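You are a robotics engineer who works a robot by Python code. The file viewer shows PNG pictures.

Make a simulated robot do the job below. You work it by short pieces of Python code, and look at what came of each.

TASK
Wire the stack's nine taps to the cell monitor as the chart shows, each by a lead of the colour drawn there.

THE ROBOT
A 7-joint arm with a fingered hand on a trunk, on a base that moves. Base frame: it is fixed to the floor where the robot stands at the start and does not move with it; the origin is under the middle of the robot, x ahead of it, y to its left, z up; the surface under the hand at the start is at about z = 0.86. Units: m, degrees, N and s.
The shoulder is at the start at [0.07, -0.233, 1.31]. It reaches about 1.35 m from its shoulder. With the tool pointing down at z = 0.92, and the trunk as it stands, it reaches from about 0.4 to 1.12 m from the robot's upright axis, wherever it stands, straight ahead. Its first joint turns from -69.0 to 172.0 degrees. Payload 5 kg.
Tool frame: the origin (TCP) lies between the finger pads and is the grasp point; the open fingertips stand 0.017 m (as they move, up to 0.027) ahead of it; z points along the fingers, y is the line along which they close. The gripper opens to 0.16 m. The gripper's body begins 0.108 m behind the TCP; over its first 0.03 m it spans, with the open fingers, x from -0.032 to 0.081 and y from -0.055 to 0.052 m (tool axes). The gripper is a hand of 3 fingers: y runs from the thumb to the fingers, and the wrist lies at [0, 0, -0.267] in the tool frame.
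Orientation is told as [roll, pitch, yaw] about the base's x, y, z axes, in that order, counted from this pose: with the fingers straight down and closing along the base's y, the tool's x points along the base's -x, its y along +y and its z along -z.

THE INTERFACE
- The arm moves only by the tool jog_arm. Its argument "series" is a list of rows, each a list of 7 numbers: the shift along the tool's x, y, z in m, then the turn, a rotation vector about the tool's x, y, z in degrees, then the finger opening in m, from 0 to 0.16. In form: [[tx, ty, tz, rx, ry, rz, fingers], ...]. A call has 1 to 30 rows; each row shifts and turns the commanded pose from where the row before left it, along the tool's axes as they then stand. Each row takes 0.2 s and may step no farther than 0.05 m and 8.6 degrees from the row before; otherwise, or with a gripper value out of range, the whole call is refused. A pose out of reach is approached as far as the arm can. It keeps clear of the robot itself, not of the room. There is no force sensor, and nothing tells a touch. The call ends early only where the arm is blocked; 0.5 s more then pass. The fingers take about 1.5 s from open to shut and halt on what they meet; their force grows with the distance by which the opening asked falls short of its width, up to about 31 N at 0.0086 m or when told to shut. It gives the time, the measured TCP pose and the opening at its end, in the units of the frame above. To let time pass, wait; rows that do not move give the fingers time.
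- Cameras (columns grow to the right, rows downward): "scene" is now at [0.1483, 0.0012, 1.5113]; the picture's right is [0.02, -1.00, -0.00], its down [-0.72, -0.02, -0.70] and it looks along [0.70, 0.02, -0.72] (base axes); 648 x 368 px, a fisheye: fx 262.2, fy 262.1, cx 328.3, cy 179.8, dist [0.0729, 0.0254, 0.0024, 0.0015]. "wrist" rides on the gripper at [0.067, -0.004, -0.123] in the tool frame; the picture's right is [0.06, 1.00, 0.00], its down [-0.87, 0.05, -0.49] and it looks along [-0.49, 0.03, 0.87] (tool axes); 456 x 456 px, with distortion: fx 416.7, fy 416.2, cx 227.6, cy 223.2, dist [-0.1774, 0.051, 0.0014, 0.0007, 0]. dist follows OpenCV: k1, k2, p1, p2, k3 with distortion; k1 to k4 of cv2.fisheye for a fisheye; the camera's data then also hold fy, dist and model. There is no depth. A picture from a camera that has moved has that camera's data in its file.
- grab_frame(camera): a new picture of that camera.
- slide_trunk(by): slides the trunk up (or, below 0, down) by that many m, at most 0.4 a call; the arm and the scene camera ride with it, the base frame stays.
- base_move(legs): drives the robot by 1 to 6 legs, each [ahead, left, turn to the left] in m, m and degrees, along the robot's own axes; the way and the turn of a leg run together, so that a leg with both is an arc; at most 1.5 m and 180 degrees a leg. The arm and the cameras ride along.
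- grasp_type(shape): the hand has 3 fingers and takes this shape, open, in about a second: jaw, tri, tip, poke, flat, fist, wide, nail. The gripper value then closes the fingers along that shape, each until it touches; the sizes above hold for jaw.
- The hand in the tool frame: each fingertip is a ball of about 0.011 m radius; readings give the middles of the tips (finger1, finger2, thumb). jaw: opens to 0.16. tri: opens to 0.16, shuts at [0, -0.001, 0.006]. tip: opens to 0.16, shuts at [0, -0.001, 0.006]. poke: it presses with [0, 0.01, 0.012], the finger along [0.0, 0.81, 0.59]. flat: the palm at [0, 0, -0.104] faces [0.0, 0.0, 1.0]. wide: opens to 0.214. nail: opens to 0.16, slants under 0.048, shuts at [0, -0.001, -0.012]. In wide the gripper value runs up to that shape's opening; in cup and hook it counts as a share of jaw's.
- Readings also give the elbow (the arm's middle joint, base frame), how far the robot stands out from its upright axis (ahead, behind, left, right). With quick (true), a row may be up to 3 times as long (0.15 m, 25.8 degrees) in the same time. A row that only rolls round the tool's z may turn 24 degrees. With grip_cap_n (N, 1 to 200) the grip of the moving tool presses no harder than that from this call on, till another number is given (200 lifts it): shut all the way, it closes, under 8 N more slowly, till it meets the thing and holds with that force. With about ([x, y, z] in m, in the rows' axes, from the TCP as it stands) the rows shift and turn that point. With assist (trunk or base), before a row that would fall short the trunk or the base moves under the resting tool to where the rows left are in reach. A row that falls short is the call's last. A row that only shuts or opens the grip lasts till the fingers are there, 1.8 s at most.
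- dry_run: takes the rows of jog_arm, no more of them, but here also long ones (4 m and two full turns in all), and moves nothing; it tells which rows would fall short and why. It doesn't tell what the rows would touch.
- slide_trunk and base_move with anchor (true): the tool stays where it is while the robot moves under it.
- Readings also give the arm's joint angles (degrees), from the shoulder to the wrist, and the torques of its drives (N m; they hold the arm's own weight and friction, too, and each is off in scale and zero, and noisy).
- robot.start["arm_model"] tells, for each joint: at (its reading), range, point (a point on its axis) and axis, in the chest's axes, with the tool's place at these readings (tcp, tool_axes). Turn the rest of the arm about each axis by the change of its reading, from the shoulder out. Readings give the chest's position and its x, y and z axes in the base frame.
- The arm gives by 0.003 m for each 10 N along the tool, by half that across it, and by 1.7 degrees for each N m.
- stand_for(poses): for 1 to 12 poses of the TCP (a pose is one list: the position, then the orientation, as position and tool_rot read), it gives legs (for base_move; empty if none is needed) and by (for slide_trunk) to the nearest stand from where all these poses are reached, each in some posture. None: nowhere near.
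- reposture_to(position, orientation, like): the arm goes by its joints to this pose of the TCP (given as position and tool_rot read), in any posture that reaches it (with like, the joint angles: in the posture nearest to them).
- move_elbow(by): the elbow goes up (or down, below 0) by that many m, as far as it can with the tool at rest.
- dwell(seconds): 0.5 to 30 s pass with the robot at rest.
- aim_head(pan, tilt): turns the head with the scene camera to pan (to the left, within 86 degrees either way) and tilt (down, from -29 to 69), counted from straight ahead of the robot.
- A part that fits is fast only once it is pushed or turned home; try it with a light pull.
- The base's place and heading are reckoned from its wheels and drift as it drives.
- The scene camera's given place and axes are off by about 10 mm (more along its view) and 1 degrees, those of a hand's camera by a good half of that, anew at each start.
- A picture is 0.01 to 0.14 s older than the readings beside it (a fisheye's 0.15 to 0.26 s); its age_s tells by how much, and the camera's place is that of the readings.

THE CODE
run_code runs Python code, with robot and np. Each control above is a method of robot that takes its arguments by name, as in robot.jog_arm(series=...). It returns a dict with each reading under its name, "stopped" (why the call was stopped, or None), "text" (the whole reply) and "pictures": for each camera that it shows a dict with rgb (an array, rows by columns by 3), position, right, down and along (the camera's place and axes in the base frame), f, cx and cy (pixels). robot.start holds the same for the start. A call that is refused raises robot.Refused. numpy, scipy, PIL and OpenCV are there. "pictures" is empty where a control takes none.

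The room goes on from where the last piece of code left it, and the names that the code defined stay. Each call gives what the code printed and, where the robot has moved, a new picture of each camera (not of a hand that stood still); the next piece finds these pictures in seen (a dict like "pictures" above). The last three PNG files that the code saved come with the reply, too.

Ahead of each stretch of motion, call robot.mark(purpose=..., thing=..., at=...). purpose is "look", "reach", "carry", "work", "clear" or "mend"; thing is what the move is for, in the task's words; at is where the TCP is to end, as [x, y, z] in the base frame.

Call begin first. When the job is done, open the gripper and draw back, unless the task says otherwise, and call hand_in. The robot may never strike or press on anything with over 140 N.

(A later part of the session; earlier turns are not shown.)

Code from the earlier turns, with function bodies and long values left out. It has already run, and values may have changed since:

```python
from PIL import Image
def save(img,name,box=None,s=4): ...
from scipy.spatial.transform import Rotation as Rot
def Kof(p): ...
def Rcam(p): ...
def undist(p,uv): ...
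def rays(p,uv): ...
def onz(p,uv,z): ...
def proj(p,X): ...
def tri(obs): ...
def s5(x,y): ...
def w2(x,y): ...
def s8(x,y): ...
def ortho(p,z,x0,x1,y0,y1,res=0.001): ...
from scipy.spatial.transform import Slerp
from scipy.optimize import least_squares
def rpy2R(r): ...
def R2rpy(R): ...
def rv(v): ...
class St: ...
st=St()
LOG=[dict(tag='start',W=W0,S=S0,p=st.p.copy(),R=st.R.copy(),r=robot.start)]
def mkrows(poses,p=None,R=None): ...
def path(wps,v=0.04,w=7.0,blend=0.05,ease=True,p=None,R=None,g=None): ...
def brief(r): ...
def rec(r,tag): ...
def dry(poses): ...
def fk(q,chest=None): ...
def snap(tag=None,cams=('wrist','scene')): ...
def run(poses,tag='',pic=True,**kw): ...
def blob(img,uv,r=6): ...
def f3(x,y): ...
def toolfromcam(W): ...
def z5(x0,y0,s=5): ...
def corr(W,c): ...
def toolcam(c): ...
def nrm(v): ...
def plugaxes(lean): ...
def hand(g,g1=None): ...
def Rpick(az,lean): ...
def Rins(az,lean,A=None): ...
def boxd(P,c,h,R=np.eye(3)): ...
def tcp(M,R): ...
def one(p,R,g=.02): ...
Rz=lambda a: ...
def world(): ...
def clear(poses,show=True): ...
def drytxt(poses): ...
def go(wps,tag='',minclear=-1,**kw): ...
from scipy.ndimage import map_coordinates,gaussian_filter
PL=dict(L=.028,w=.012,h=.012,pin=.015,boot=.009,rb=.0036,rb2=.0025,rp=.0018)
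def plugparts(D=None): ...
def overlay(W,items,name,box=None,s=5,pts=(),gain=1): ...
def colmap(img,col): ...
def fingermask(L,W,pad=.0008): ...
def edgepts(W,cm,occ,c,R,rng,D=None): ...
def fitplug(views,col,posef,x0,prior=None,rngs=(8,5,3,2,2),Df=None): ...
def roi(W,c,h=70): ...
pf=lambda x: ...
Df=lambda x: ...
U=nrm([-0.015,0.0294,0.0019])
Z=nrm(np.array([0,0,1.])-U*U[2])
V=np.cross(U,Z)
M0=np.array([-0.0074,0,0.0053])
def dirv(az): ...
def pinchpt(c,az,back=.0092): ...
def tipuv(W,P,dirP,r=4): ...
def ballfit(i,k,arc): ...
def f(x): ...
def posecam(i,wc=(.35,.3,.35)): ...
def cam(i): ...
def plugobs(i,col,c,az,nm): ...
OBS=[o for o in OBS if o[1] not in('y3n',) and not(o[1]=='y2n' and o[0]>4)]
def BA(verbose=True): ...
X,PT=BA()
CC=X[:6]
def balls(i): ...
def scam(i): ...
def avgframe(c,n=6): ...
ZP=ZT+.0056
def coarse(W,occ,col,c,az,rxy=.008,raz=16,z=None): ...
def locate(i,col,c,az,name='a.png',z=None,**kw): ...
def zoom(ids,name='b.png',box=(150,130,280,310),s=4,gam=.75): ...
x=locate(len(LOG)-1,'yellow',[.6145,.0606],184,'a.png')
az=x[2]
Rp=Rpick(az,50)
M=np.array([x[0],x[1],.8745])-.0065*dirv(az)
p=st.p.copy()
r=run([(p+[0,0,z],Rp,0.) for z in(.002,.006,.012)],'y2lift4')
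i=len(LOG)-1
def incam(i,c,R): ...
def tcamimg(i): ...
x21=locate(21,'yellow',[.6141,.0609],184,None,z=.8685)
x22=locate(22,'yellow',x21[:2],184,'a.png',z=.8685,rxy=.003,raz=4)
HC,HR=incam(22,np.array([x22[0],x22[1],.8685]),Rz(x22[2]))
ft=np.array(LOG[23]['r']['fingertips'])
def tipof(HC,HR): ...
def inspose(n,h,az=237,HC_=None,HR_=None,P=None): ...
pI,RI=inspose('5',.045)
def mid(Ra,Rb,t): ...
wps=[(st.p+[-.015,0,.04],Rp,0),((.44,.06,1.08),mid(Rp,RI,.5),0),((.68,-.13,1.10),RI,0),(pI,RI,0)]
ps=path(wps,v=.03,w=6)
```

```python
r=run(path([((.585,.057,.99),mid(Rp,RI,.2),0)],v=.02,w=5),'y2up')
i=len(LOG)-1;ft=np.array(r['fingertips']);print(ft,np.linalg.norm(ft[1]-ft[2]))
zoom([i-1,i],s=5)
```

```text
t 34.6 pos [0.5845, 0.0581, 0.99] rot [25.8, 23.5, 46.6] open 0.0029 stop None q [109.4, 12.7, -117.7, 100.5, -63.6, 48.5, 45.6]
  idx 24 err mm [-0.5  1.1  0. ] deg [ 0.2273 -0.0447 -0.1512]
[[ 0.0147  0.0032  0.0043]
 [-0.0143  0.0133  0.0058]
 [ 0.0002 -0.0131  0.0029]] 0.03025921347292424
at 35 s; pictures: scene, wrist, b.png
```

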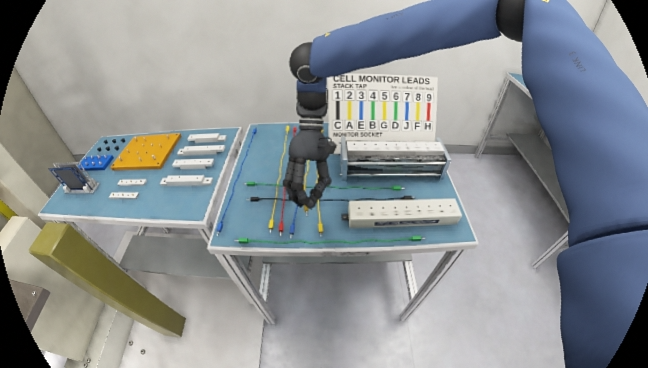

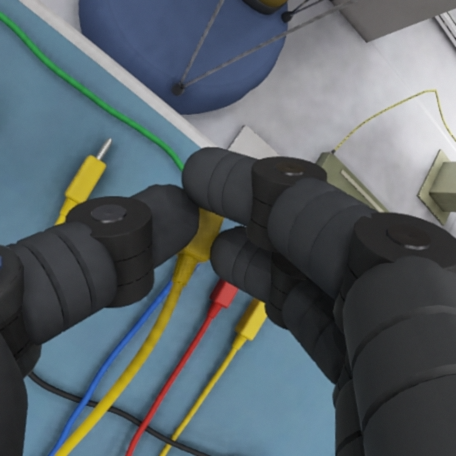

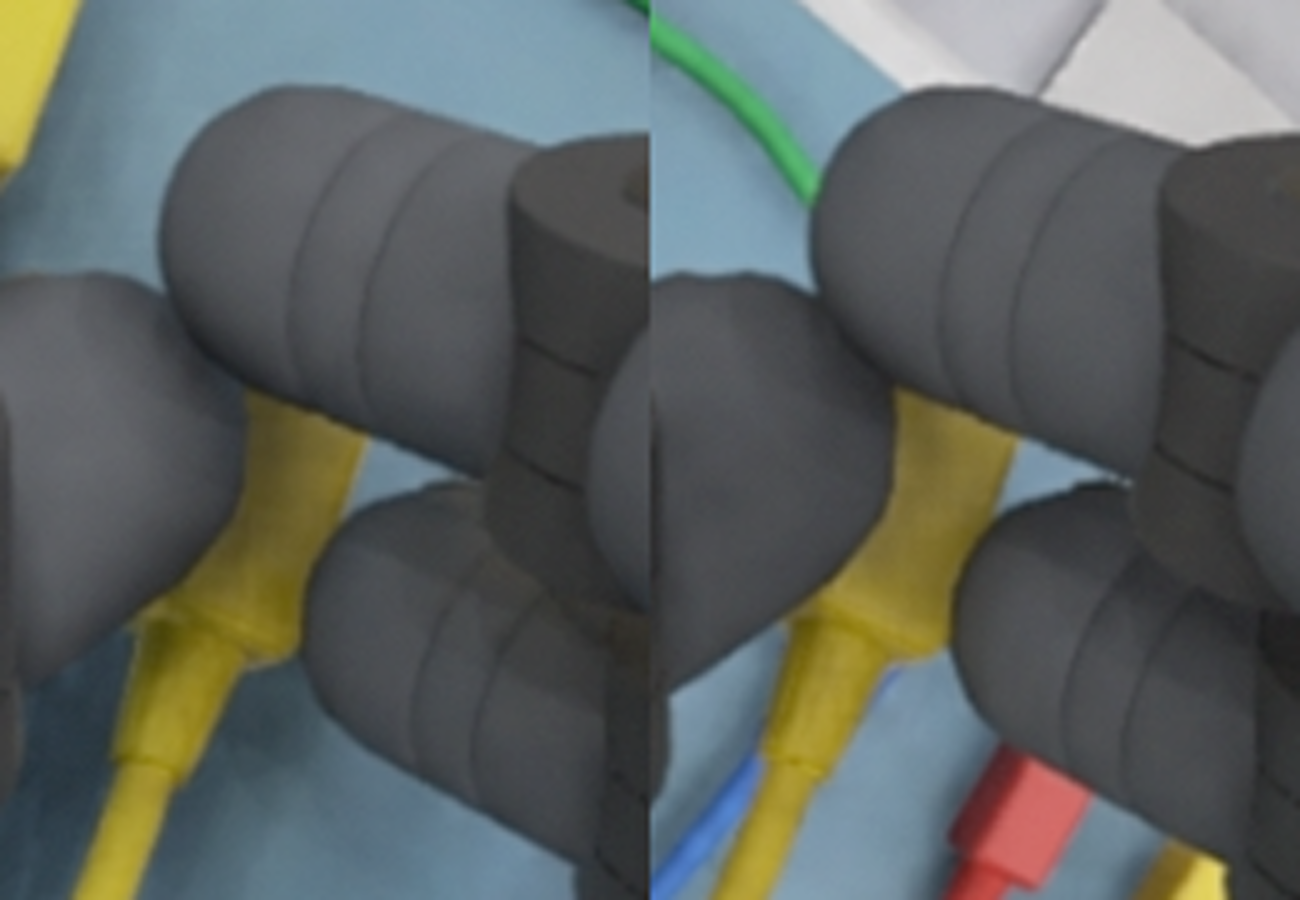

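```python
robot.mark(purpose="carry",thing="the yellow lead's plug to tap 5",at=list(pI))
r=go([((.45,.06,1.09),mid(Rp,RI,.5),0),((.68,-.13,1.10),RI,0),(pI,RI,0)],'y2over5',v=.03,w=6)
i=len(LOG)-1;print(r['fingertips'])
overlay(cam(i),[],'a.png',None,3,pts=[PT[n] for n in '123456789'])
zoom([i-1,i],s=4)
save(LOG[-1]['S']['rgb'],'c.png',(200,60,490,270),4)
```

```text
rows 24 clear: {}
t 39.9 pos [0.8565, -0.2314, 1.0516] rot [-17.9, -36.7, 91.2] open 0.0 stop None q [109.4, 56.0, -115.3, 103.7, -38.6, 16.7, -30.2]
  idx 25 err mm [ 1.2658 -1.2081  0.8591] deg [ 0.1553 -0.0463  0.013 ]
[[0.0139, 0.0034, 0.0048], [-0.0147, 0.0039, 0.0055], [0.0001, -0.0068, 0.0027]]
at 40 s; pictures: scene, wrist, a.png, b.png, c.png
```

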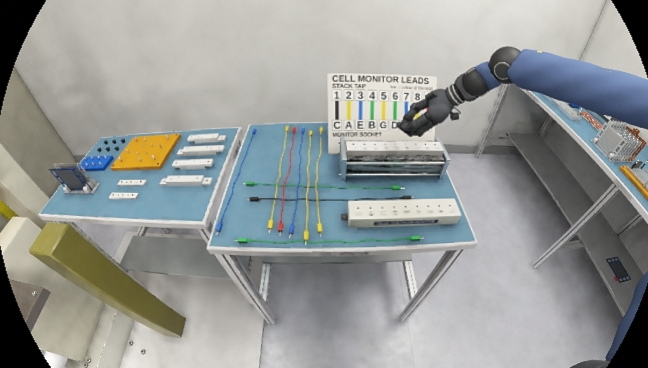

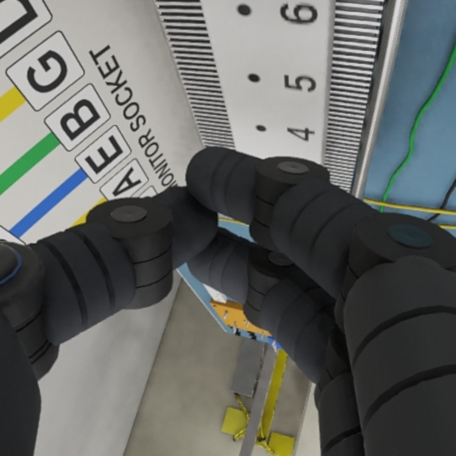

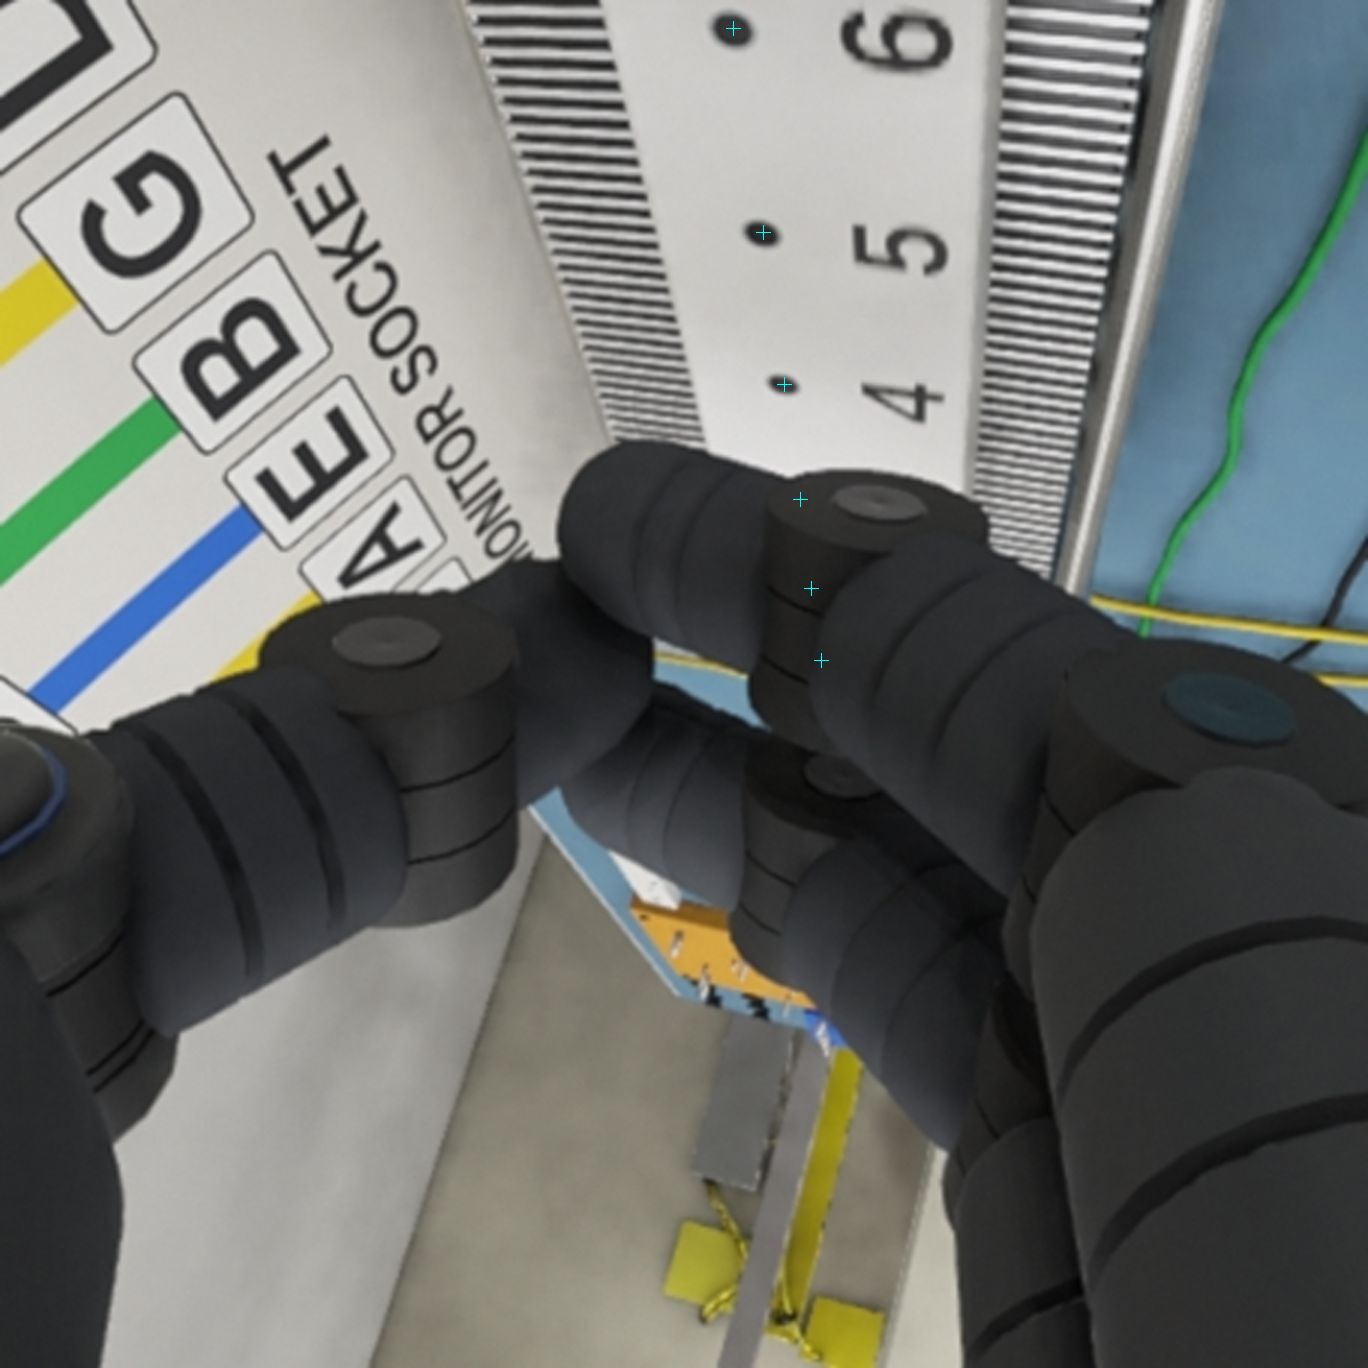

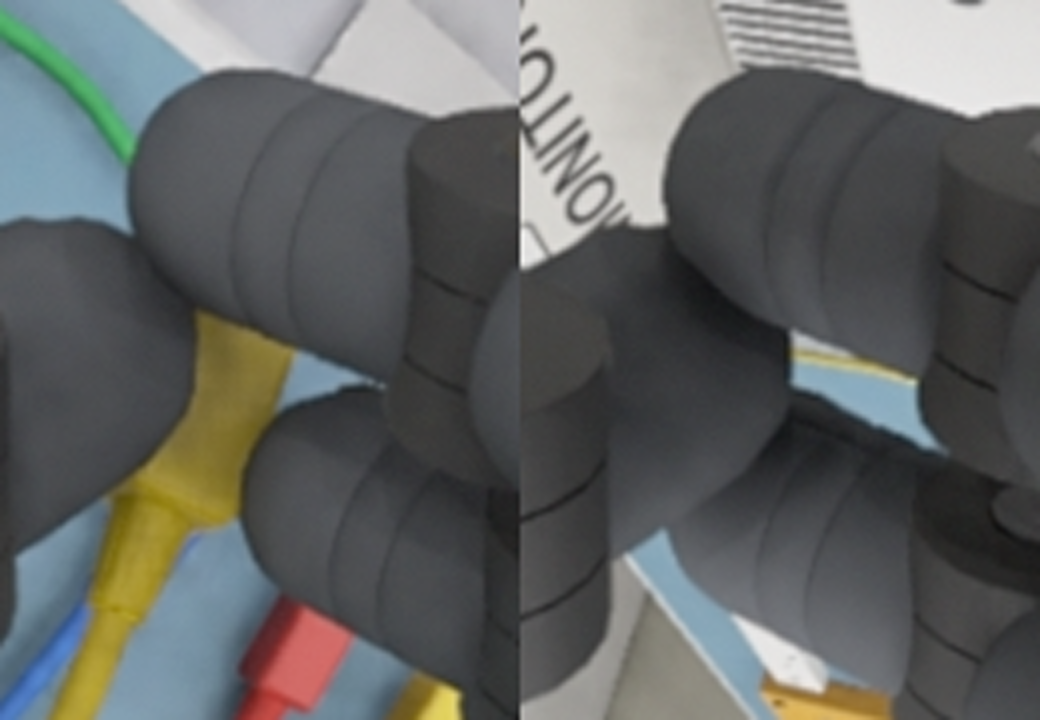

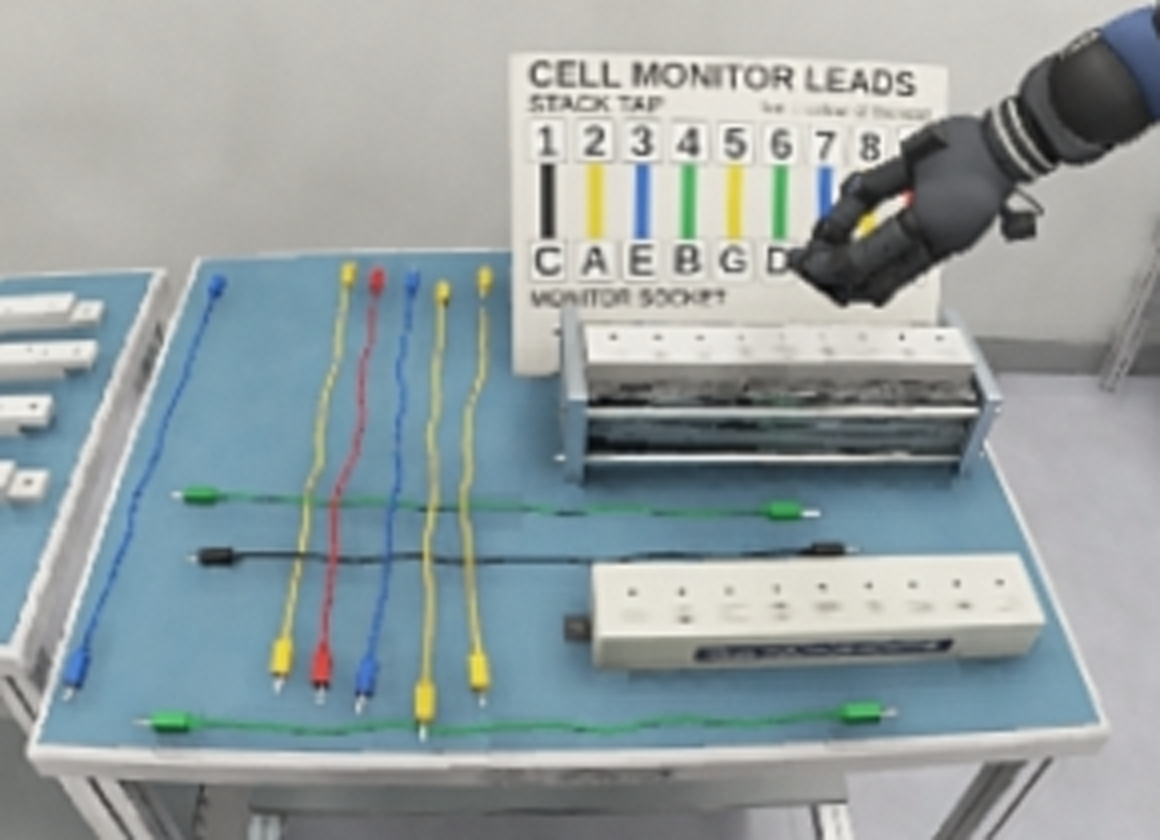

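```python
i=len(LOG)-1
W=LOG[i]['W']
for n,q in(('6',(733,29)),('5',(762,233)),('4',(784,384))): OBS.append((i,n,blob(W['rgb'],((q[0]+.5)/3-.5,(q[1]+.5)/3-.5),10)[0]))
X,PT=BA();CC=X[:6]
def s4(x,y): return (200+(x+.5)/4-.5,60+(y+.5)/4-.5)
print(onz(scam(i),[s4(425,702),s4(478,670),s4(442,292)],ZP))
SIDE=1
def setside(s):
    global U,V,Z,M0,SIDE
    SIDE=s;U=nrm([s*0.015,0.0290,0.0019]);Z=nrm(np.array([0,0,1.])-U*U[2]);V=np.cross(U,Z)*(-s);M0=np.array([s*0.0074,0,0.0053])
setside(1);print(U,V,R2rpy(Rpick(180,45)),R2rpy(Rins(123,45)))
c=onz(scam(i),s4(425,702),ZP)[0]-(onz(scam(i),s4(478,670),ZP)[0]-PT['y3n']);print(c)
Rp=Rpick(182,45);M=np.array([c[0]+.007,c[1],.874])
robot.mark(purpose="mend",thing="the yellow lead's near plug, slipped out of the pinch",at=list(tcp(M,Rp)))
ps=path([((.70,-.06,1.05),mid(st.R,Rp,.55),.016),(tcp(M+[.02,0,.05],Rp),Rp,.017)]);clear(ps);print(drytxt(ps))
for n in '19AJ':
    R=Rins(123,45);print(n,one(tcp(PT[n]+[0,0,.025],R),R))
for az in(0,45,90):
    R=Rpick(az,45);print(az,one(tcp([.8,.09,.874],R),R))
```

```text
cam [ 0.0066 -0.0028  0.0041 -0.0381  0.4362  0.4037] sd [0.0005 0.0004 0.0004 0.1614 0.118  0.128 ]
mon [ 0.6419 -0.2269  0.9055  2.7355  0.0359] [0.0006 0.0006 0.0009 0.1603 0.0001]
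stk [ 0.8606 -0.2165  0.9713  2.6461  0.0359] [0.0008 0.0008 0.001  0.1741 0.0001]
plug z 0.8676973485462438 0.0012346794841182208 r [0.0103 0.0118]
{0: 0.12, 2: 0.19, 4: 0.22, 5: 0.06, 6: 0.08, 7: 0.2, 8: 0.24, 9: 0.05, 25: 0.04}
view corr [[ 0.5     0.1    -0.1    -0.0167  0.0325 -0.0246]
 [ 0.1    -0.3    -0.      0.0139  0.0212  0.0077]
 [-0.     -0.1    -0.      0.0136 -0.0032  0.001 ]
 [-0.     -0.      0.      0.0011 -0.0041 -0.0042]
 [-0.4     0.     -0.2     0.0017 -0.0268 -0.0014]
 [ 0.6     0.2     0.2    -0.0151  0.0373  0.0068]
 [ 0.      0.1     0.     -0.0067  0.0036 -0.0011]
 [ 0.     -0.     -0.2    -0.0039  0.0115  0.0002]]
[[0.56   0.0648 0.8676]
 [0.5895 0.0283 0.8676]
 [1.0666 0.0948 0.8676]]
[0.4586 0.8867 0.0581] [-0.8882  0.4594 -0.    ] [ 27.1074 -37.5311 144.6652] [-22.2206  40.3111  86.0247]
[0.5588 0.0655 0.8677]
rows 14 clear: {}
every row is in reach
1 every row is in reach
9 every row is in reach
A every row is in reach
J every row is in reach
0 every row is in reach
45 every row is in reach
90 every row is in reach
at 40 s; pictures: scene, wrist
```

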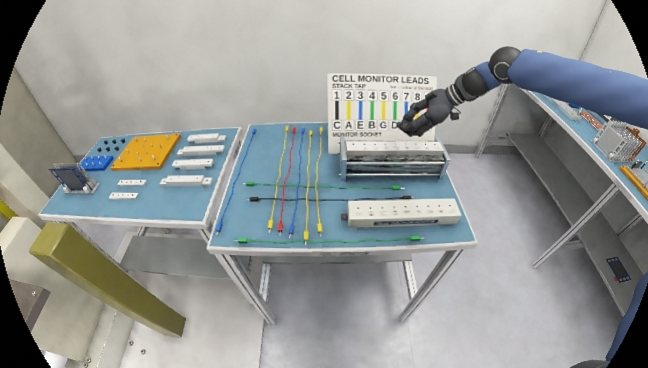

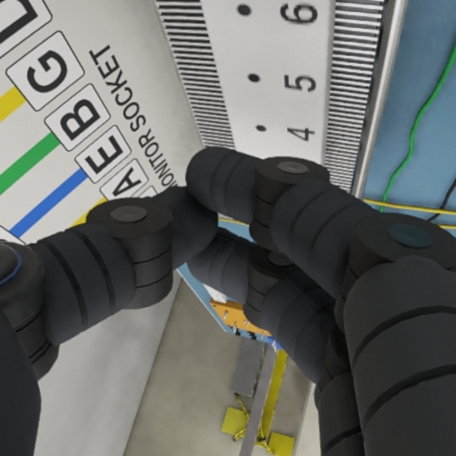

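```python
Rp=Rpick(187,45);M=np.array([*PT['y3n'][:2],.874])-.0065*dirv(187)
robot.mark(purpose="reach",thing="the near plug of the outer yellow lead",at=list(tcp(M,Rp)))
r=go([((.68,-.05,1.05),mid(st.R,Rp,.55),.016),(tcp(M+[.012,0,.035],Rp),Rp,.017)],'y3pre')
i=len(LOG)-1;print(r['fingertips'])
x=locate(i,'yellow',PT['y3n'],187,'a.png',z=.8685)
save(LOG[i]['W']['rgb'],'b.png',None,2)
```

```text
rows 15 clear: {'knob': (np.float64(29.5), 14, 1), 'table': (np.float64(33.7), 14, 3)}
t 43.8 pos [0.6064, 0.0353, 0.9185] rot [26.7, -37.4, 152.1] open 0.0171 stop None q [109.0, -1.6, -135.8, 87.5, -63.1, 63.4, -84.8]
  idx 26 err mm [1.1269 2.0274 1.2506] deg [ 0.2234 -0.268   0.187 ]
[[0.0151, 0.0185, 0.0075], [-0.0151, 0.0185, 0.0059], [0.0003, -0.0196, 0.0048]]
plug [  0.5893   0.0281 186.4594] n [69] rms 0.34 score 0.96 free z [  0.5866   0.0281   0.8668 186.9202]
at 44 s; pictures: scene, wrist, a.png, b.png
```

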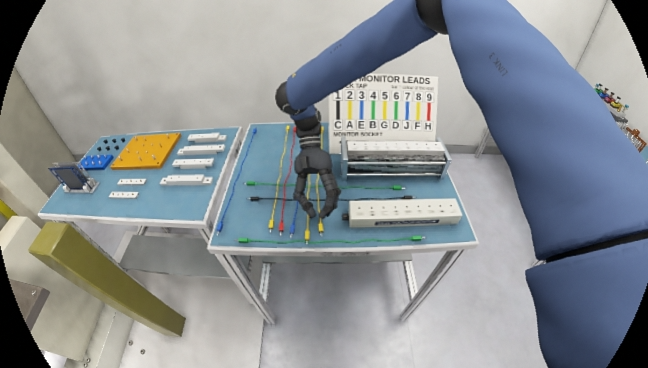

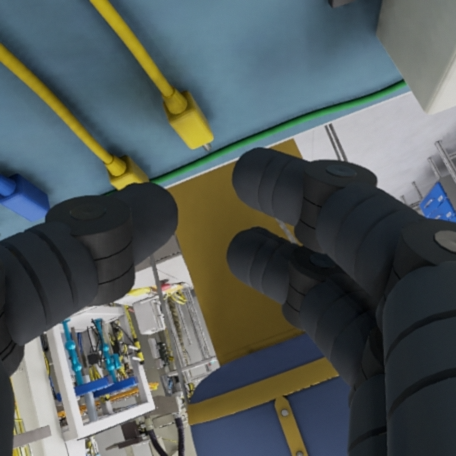

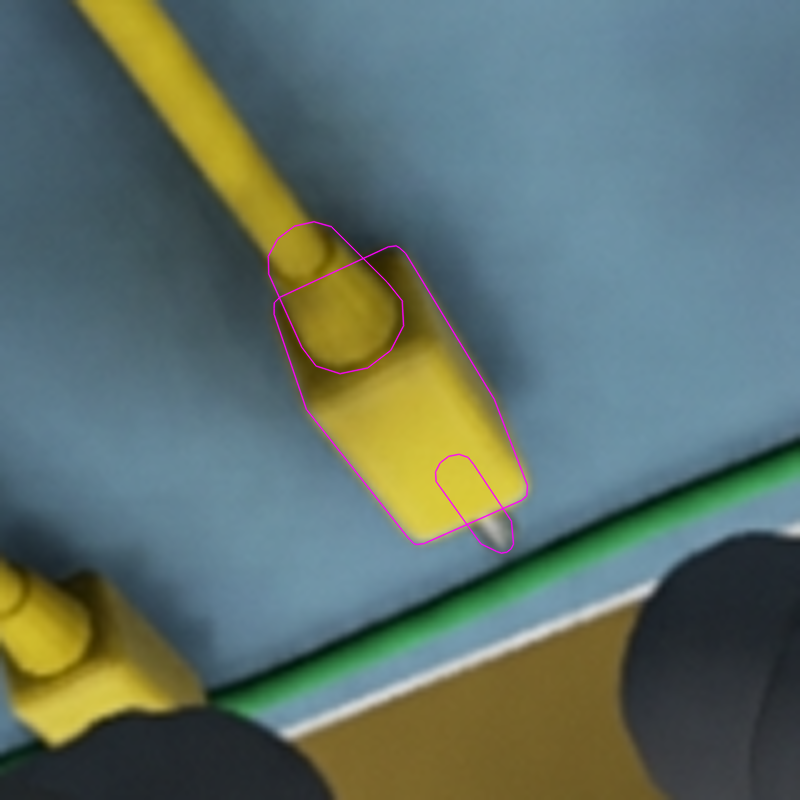

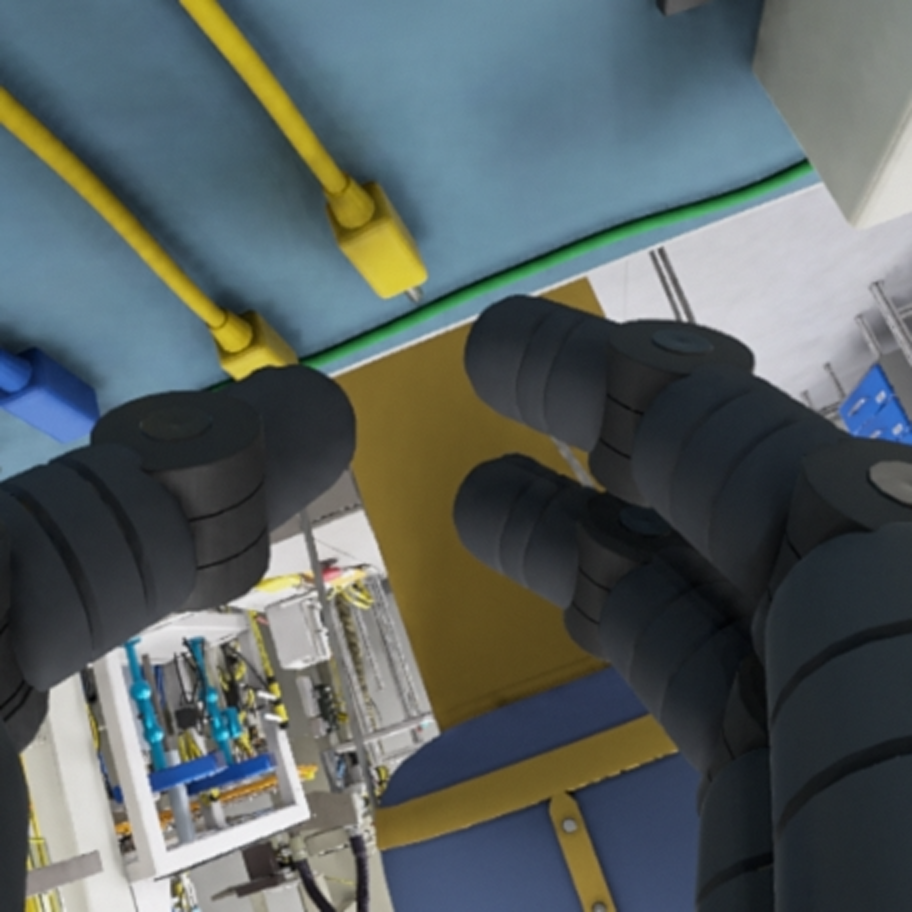

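```python
az=186.7;Rp=Rpick(az,45);M=np.array([.5885,.0281,.8742])-.0065*dirv(az)
r=go([(tcp(M+[0,0,.012],Rp),Rp,.017),(tcp(M,Rp),Rp,.017)],'y3down',v=.015,blend=.008)
i=len(LOG)-1;print(r['fingertips'],balls(i))
x=locate(i,'yellow',[.5885,.0281],187,'a.png',z=.868)
zoom([i],box=(130,110,300,310),s=5)
```

```text
rows 4 clear: {'mon': (np.float64(33.7), 3, 1), 'knob': (np.float64(12.3), 3, 1), 'table': (np.float64(-1.1), 3, 3)}
t 45.1 pos [0.5953, 0.0352, 0.8851] rot [26.5, -37.6, 151.8] open 0.0172 stop None q [104.8, 0.1, -132.9, 87.3, -65.9, 59.1, -85.0]
  idx 27 err mm [1.8152 2.7871 2.6506] deg [ 0.4562 -0.1685  0.0645]
[[0.0151, 0.0185, 0.0075], [-0.0151, 0.0185, 0.0059], [-0.0007, -0.0188, 0.0036]] [[0.596  0.0105 0.8761]
 [0.5761 0.0221 0.8956]
 [0.5946 0.0512 0.8752]]
plug [  0.5908   0.0274 187.9711] n [48] rms 0.65 score 0.68 free z [  0.5899   0.0275   0.8676 187.9959]
at 45 s; pictures: scene, wrist, a.png, b.png
```

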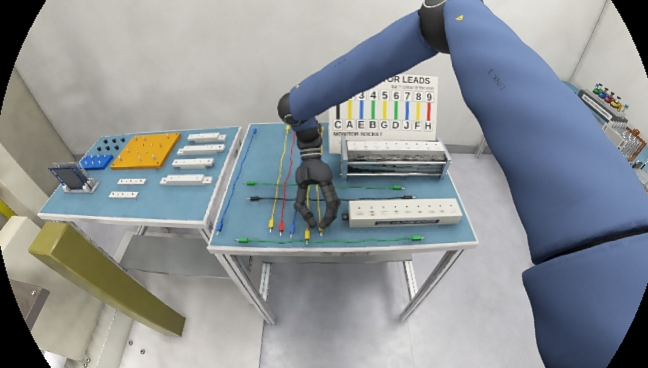

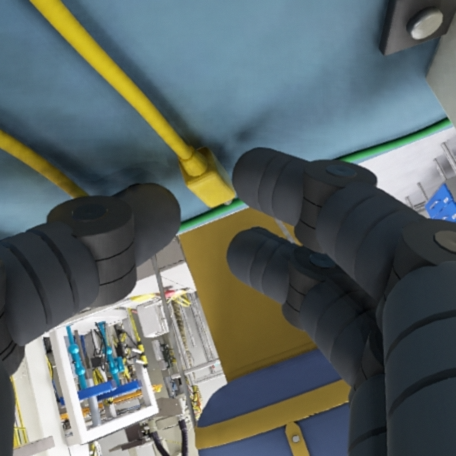

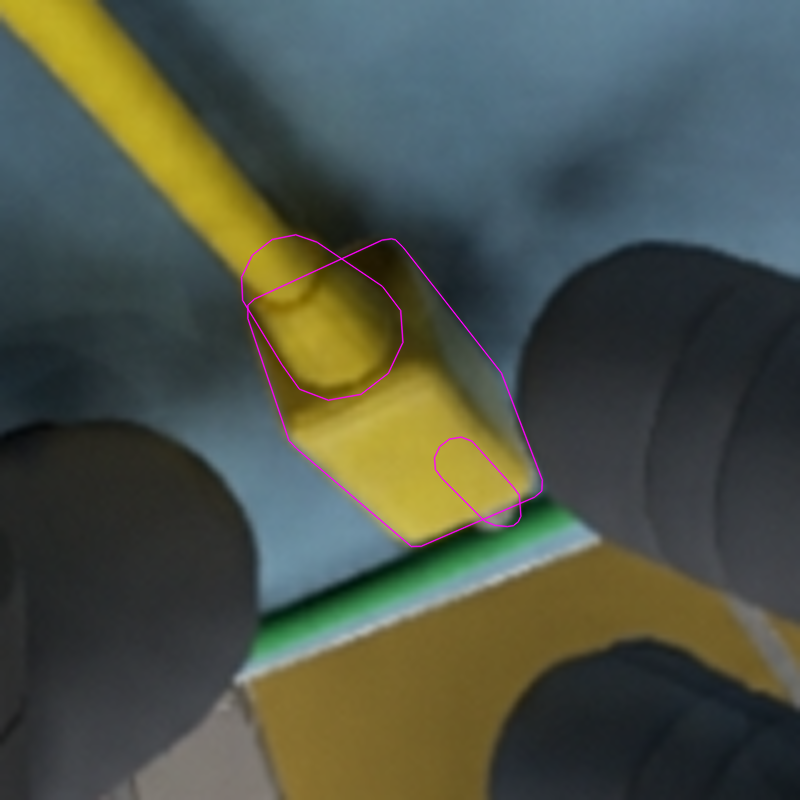

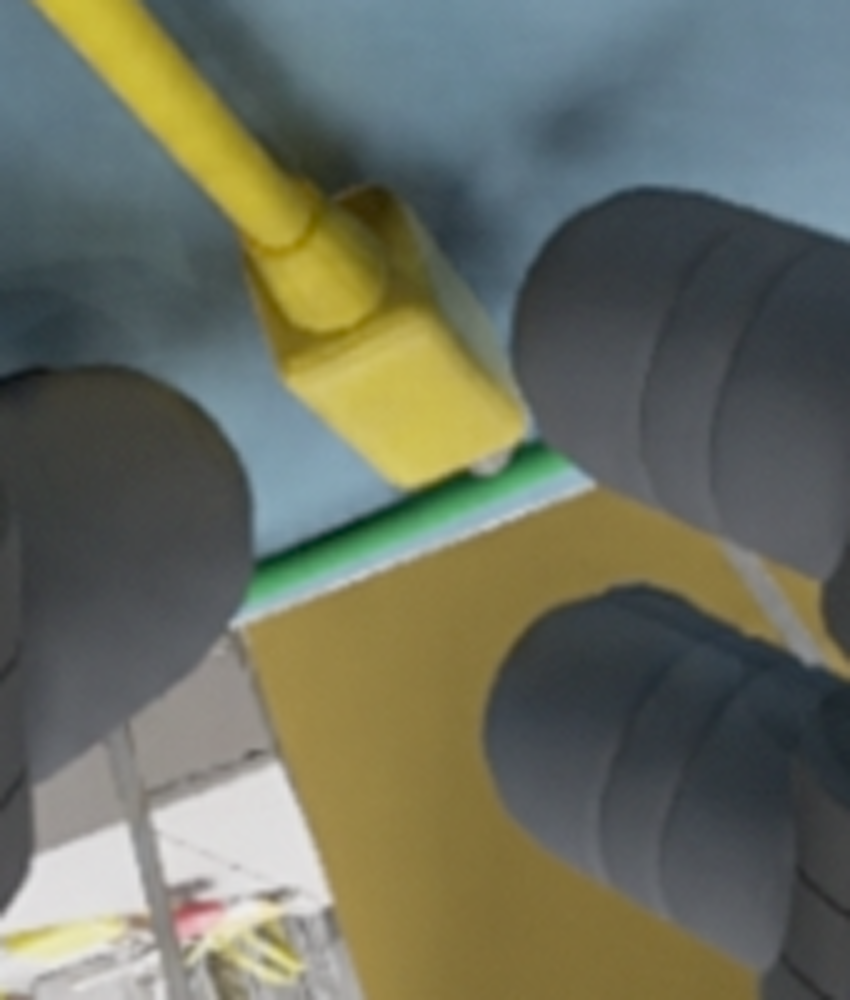

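```python
def rel(i,c,az):
    """fingertips in the plug's frame (mm): along, left, up"""
    return (balls(i)-np.array(c))@Rz(az)*1e3
def fit4(i,col,x):
    return fitplug([(cam(i),fingermask(LOG[i],None,.0015))],col,pf,x,rngs=(3,2,2))
x4=fit4(27,'yellow',[.5899,.0275,.8676,188])[0];print(x4,rel(27,x4[:3],x4[3]),LOG[26]['r']['joint torques'],LOG[27]['r']['joint torques'])
p=st.p+[.001,-.0035,-.001]
r=run([(p+[0,0,.002],Rp,.017),(p,Rp,.017)],'y3down2')
i=len(LOG)-1;print(r['fingertips'],r['joint torques'])
x=locate(i,'yellow',[.589,.0278],187,'a.png',z=.868);x4=fit4(i,'yellow',[x[0],x[1],.868,x[2]])[0];print(rel(i,x4[:3],x4[3]))
zoom([i-1,i],box=(100,110,290,290),s=4)
```

```text
[  0.5899   0.0275   0.8676 187.9902] [[ -3.7135  17.6461   8.5104]
 [ 14.4445   3.3881  28.0448]
 [ -7.9346 -22.8208   7.6436]] [55.58, 7.28, 5.74, -7.02, 0.27, 0.87, 0.3] [52.79, 6.88, 3.03, -7.4, 0.01, -0.47, 0.03]
t 46.0 pos [0.5948, 0.0321, 0.8857] rot [26.6, -37.8, 151.7] open 0.0162 stop None q [104.8, 0.2, -133.2, 87.1, -65.9, 59.5, -85.6]
  idx 28 err mm [0.3152 3.1871 4.2506] deg [0.4813 0.0449 0.0247]
[[0.0151, 0.0185, 0.0075], [-0.0151, 0.0185, 0.0059], [-0.0003, -0.0203, 0.0051]] [51.49, 7.86, 1.02, -6.32, -0.22, -1.8, 0.4]
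plug [  0.5886   0.0281 187.9782] n [45] rms 0.65 score 0.7 free z [  0.5905   0.0279   0.8688 187.9652]
[[ -3.8477  19.5189   8.4111]
 [ 14.2707   5.3563  28.0515]
 [ -7.7054 -22.039    5.878 ]]
at 46 s; pictures: scene, wrist, a.png, b.png
```

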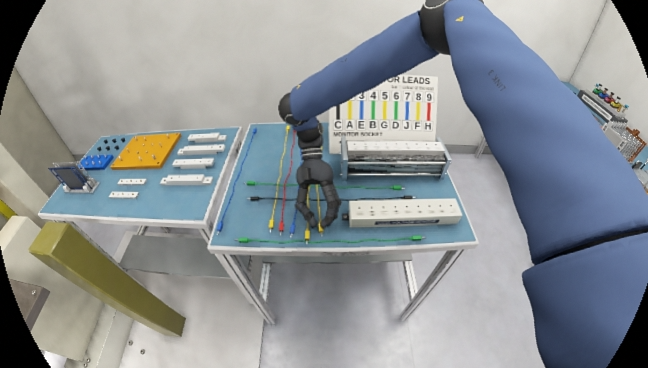

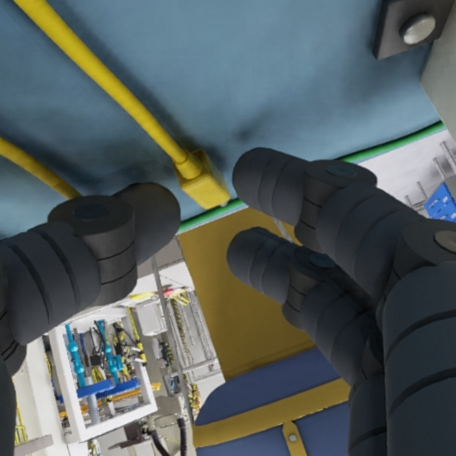

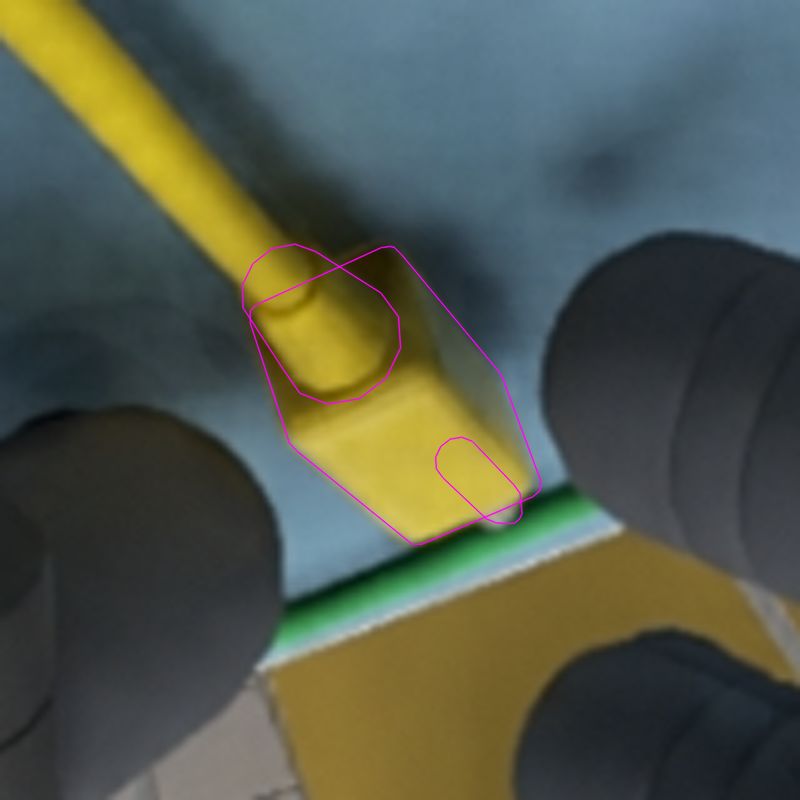

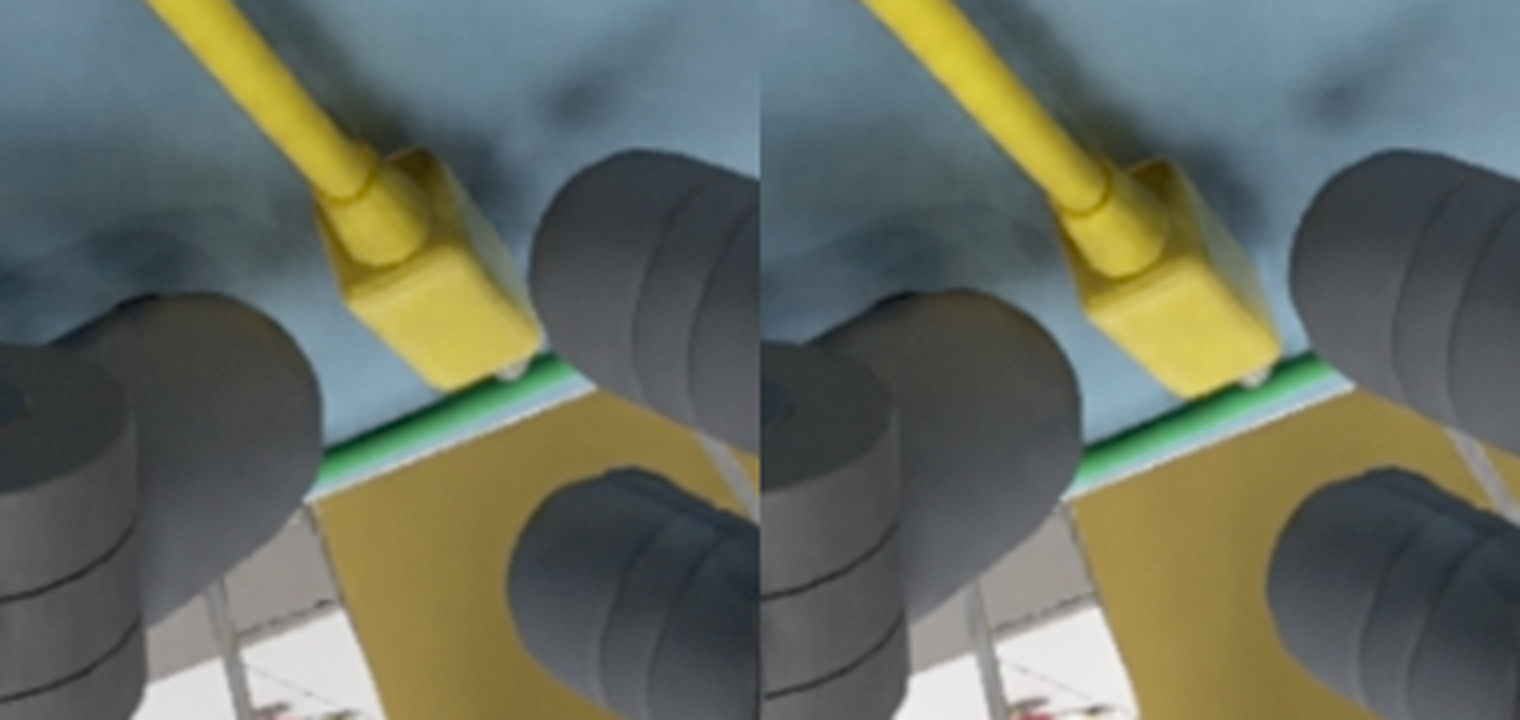

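```python
def ballfit2(i,k,arc):
    L=LOG[i];T=toolcam(CC);ft=np.array(L['r']['fingertips'][k]);img=L['W']['rgb'].astype(float)
    r=(.0103,.0103,.0117)[k];dist=np.linalg.norm(ft-T['position']);u=proj(T,ft)[0];rp=r/dist*417
    for rng in(7,3):
        pts=[]
        for a in np.radians(np.arange(arc[0],arc[1],4)):
            n=np.array([np.cos(a),np.sin(a)]);ss=np.arange(rp-rng,rp+rng,.25);Q=u+ss[:,None]*n
            pr=np.stack([map_coordinates(img[...,c],[Q[:,1],Q[:,0]],order=1) for c in range(3)],1)
            g=np.linalg.norm(pr[6:]-pr[:-6],axis=1);j=np.argmax(g)
            if g[j]<20: continue
            lo,hi=max(j-5,0),j+6;w=np.clip(g[lo:hi]-.5*g[j],0,None);pts.append(u+n*(w*ss[3:-3][lo:hi]).sum()/w.sum())
        d=rays(T,pts)
        s=least_squares(lambda c:np.r_[(np.linalg.norm(np.cross(d,c-T['position']),axis=1)-r)/.0002,(c-ft)/.001,(c[0]-(.015,-.015,0)[k])/.0001],ft,loss='soft_l1');u=proj(T,s.x)[0]
    return s.x
for i in(26,27,28):
    x4=fit4(i,'yellow',[.589,.0278,.868,187.5])[0];c,R=incam(i,x4[:3],Rz(x4[3]))
    b=np.array([ballfit2(i,0,(115,255)),ballfit2(i,1,(120,235)),ballfit2(i,2,(-80,45))])
    print(i,x4,'\n',b*1e3,'\n',(b-c)@R*1e3)
ims=[ortho(cam(i),.864,.56,.72,-.02,.12,.0003) for i in(26,27,28)]
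Image.fromarray(np.concatenate(ims,1)).save('a.png')
wa=avgframe('wrist',4);save(np.clip(255*(wa/255)**.6,0,255).astype(np.uint8),'b.png',(40,130,230,260),7)
```

```text
26 [  0.5866   0.0281   0.8668 186.9183] 
 [[ 14.9799  18.7301   6.6589]
 [-15.0002  18.7152   5.8563]
 [  0.0034 -20.4516   4.5144]] 
 [[-19.4937  19.5392  43.9294]
 [ -0.528    5.8483  62.6994]
 [-22.5015 -22.2179  40.5543]]
27 [  0.5884   0.0277   0.8669 187.8946] 
 [[ 14.9831  18.706    6.6376]
 [-15.0006  18.7195   5.8666]
 [ -0.0059 -19.4549   4.0651]] 
 [[ -5.7123  18.1105   9.9102]
 [ 12.9192   4.0287  28.73  ]
 [ -9.7151 -22.6905   7.3023]]
28 [  0.5904   0.0279   0.8688 187.9659] 
 [[ 14.9842  18.7242   6.6567]
 [-15.0006  18.72     5.8648]
 [ -0.019  -19.5646   4.5448]] 
 [[ -4.296   19.6335   9.1618]
 [ 14.2567   5.5992  28.0972]
 [ -8.039  -21.2778   6.3617]]
at 46 s; pictures: a.png, b.png
```

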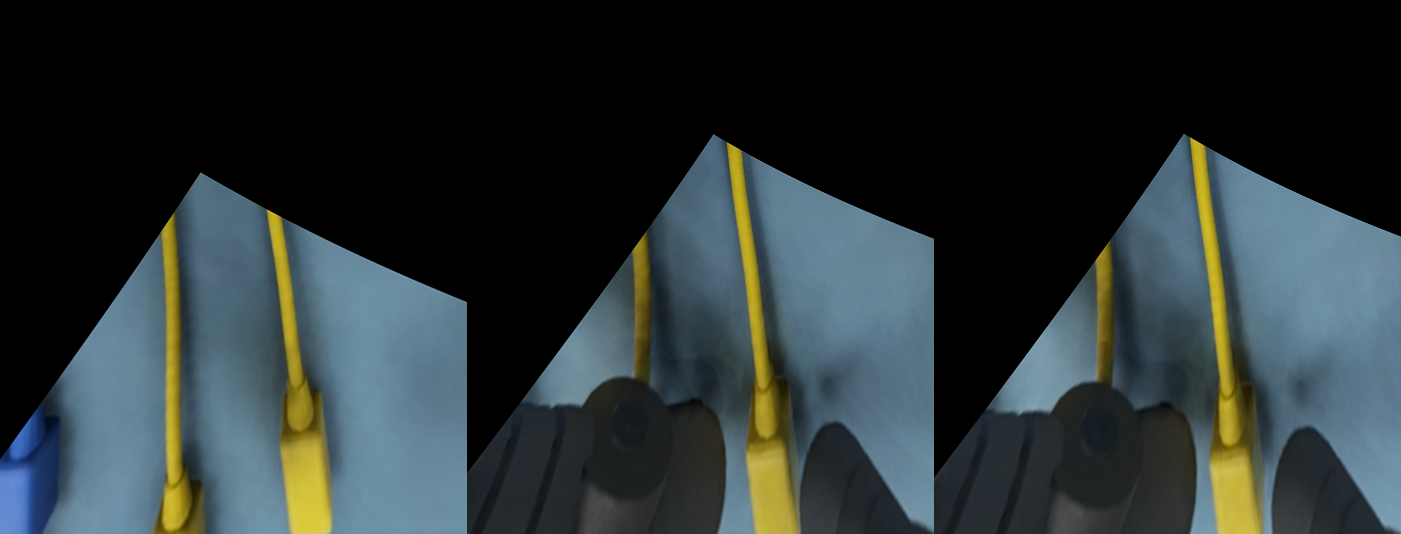

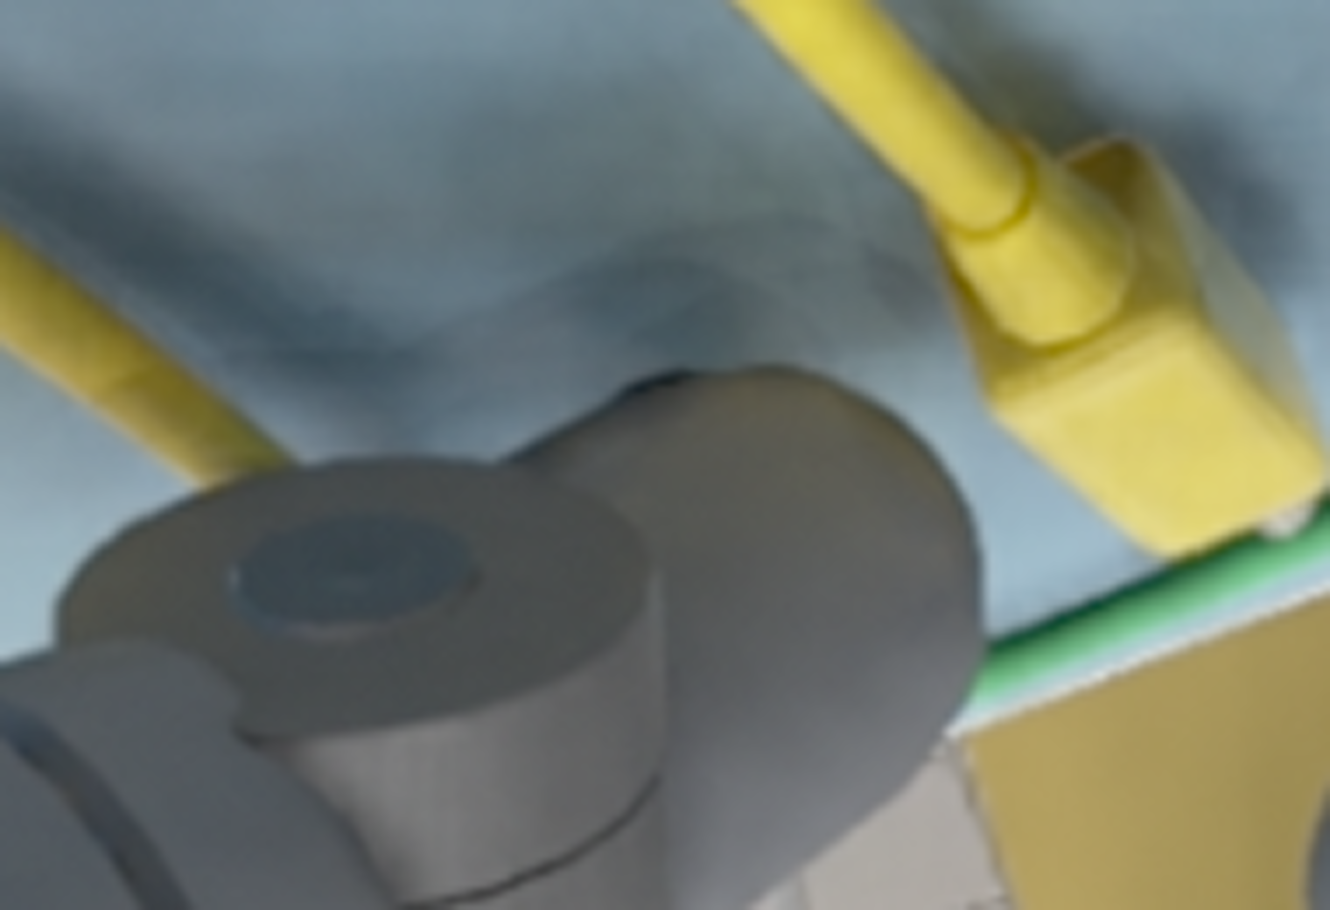

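```python
p=st.p+[0,0,.0015]
r=run([(p,Rp,.002),(p,Rp,.002),(p,Rp,.002),(p,Rp,.002)],'y3close',grip_cap_n=12)
i=len(LOG)-1;ft=np.array(r['fingertips']);print(ft,np.linalg.norm(ft[0]-ft[2]))
robot.mark(purpose="carry",thing="the yellow lead's near plug",at=list(PT['5']+[0,0,.03]))
r=run([(p+[0,0,z],Rp,.002) for z in(.003,.008,.016,.024)],'y3lift')
ft=np.array(r['fingertips']);print(ft,np.linalg.norm(ft[0]-ft[2]))
for k in range(2):
    r=robot.dwell(seconds=1.5);rec(r,'dw');snap(cams=('wrist',));print(r['time'],r['opening'],r['fingertips'])
zoom([i,i+1,i+2,i+3],box=(160,130,260,260),s=4)
```

```text
t 47.3 pos [0.5947, 0.0297, 0.885] rot [27.0, -37.4, 151.4] open 0.0 stop None q [104.9, 0.2, -133.3, 87.4, -66.1, 59.1, -85.2]
  idx 29 err mm [0.2152 0.7871 2.0506] deg [ 0.012  -0.1559 -0.0306]
[[ 0.0151  0.0139  0.0063]
 [-0.0155  0.005   0.0045]
 [ 0.0001 -0.0079  0.0027]] 0.026705804612480788
t 48.7 pos [0.5956, 0.0305, 0.9087] rot [26.9, -37.5, 151.4] open 0.0 stop None q [106.8, 0.6, -132.6, 88.5, -66.8, 60.3, -85.2]
  idx 30 err mm [1.1152 1.5871 1.7506] deg [ 0.1295 -0.1061 -0.0915]
[[ 0.0153  0.0078  0.0065]
 [-0.0147  0.0061  0.0052]
 [-0.0003 -0.0081  0.0042]] 0.022393302570188255
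50.3 0.0 [[0.0147, 0.007, 0.006], [-0.0147, 0.0061, 0.0052], [-0.0003, -0.0081, 0.0042]]
51.8 0.0 [[0.0147, 0.007, 0.006], [-0.0147, 0.0061, 0.0052], [-0.0003, -0.0081, 0.0042]]
at 52 s; pictures: scene, wrist, b.png
```

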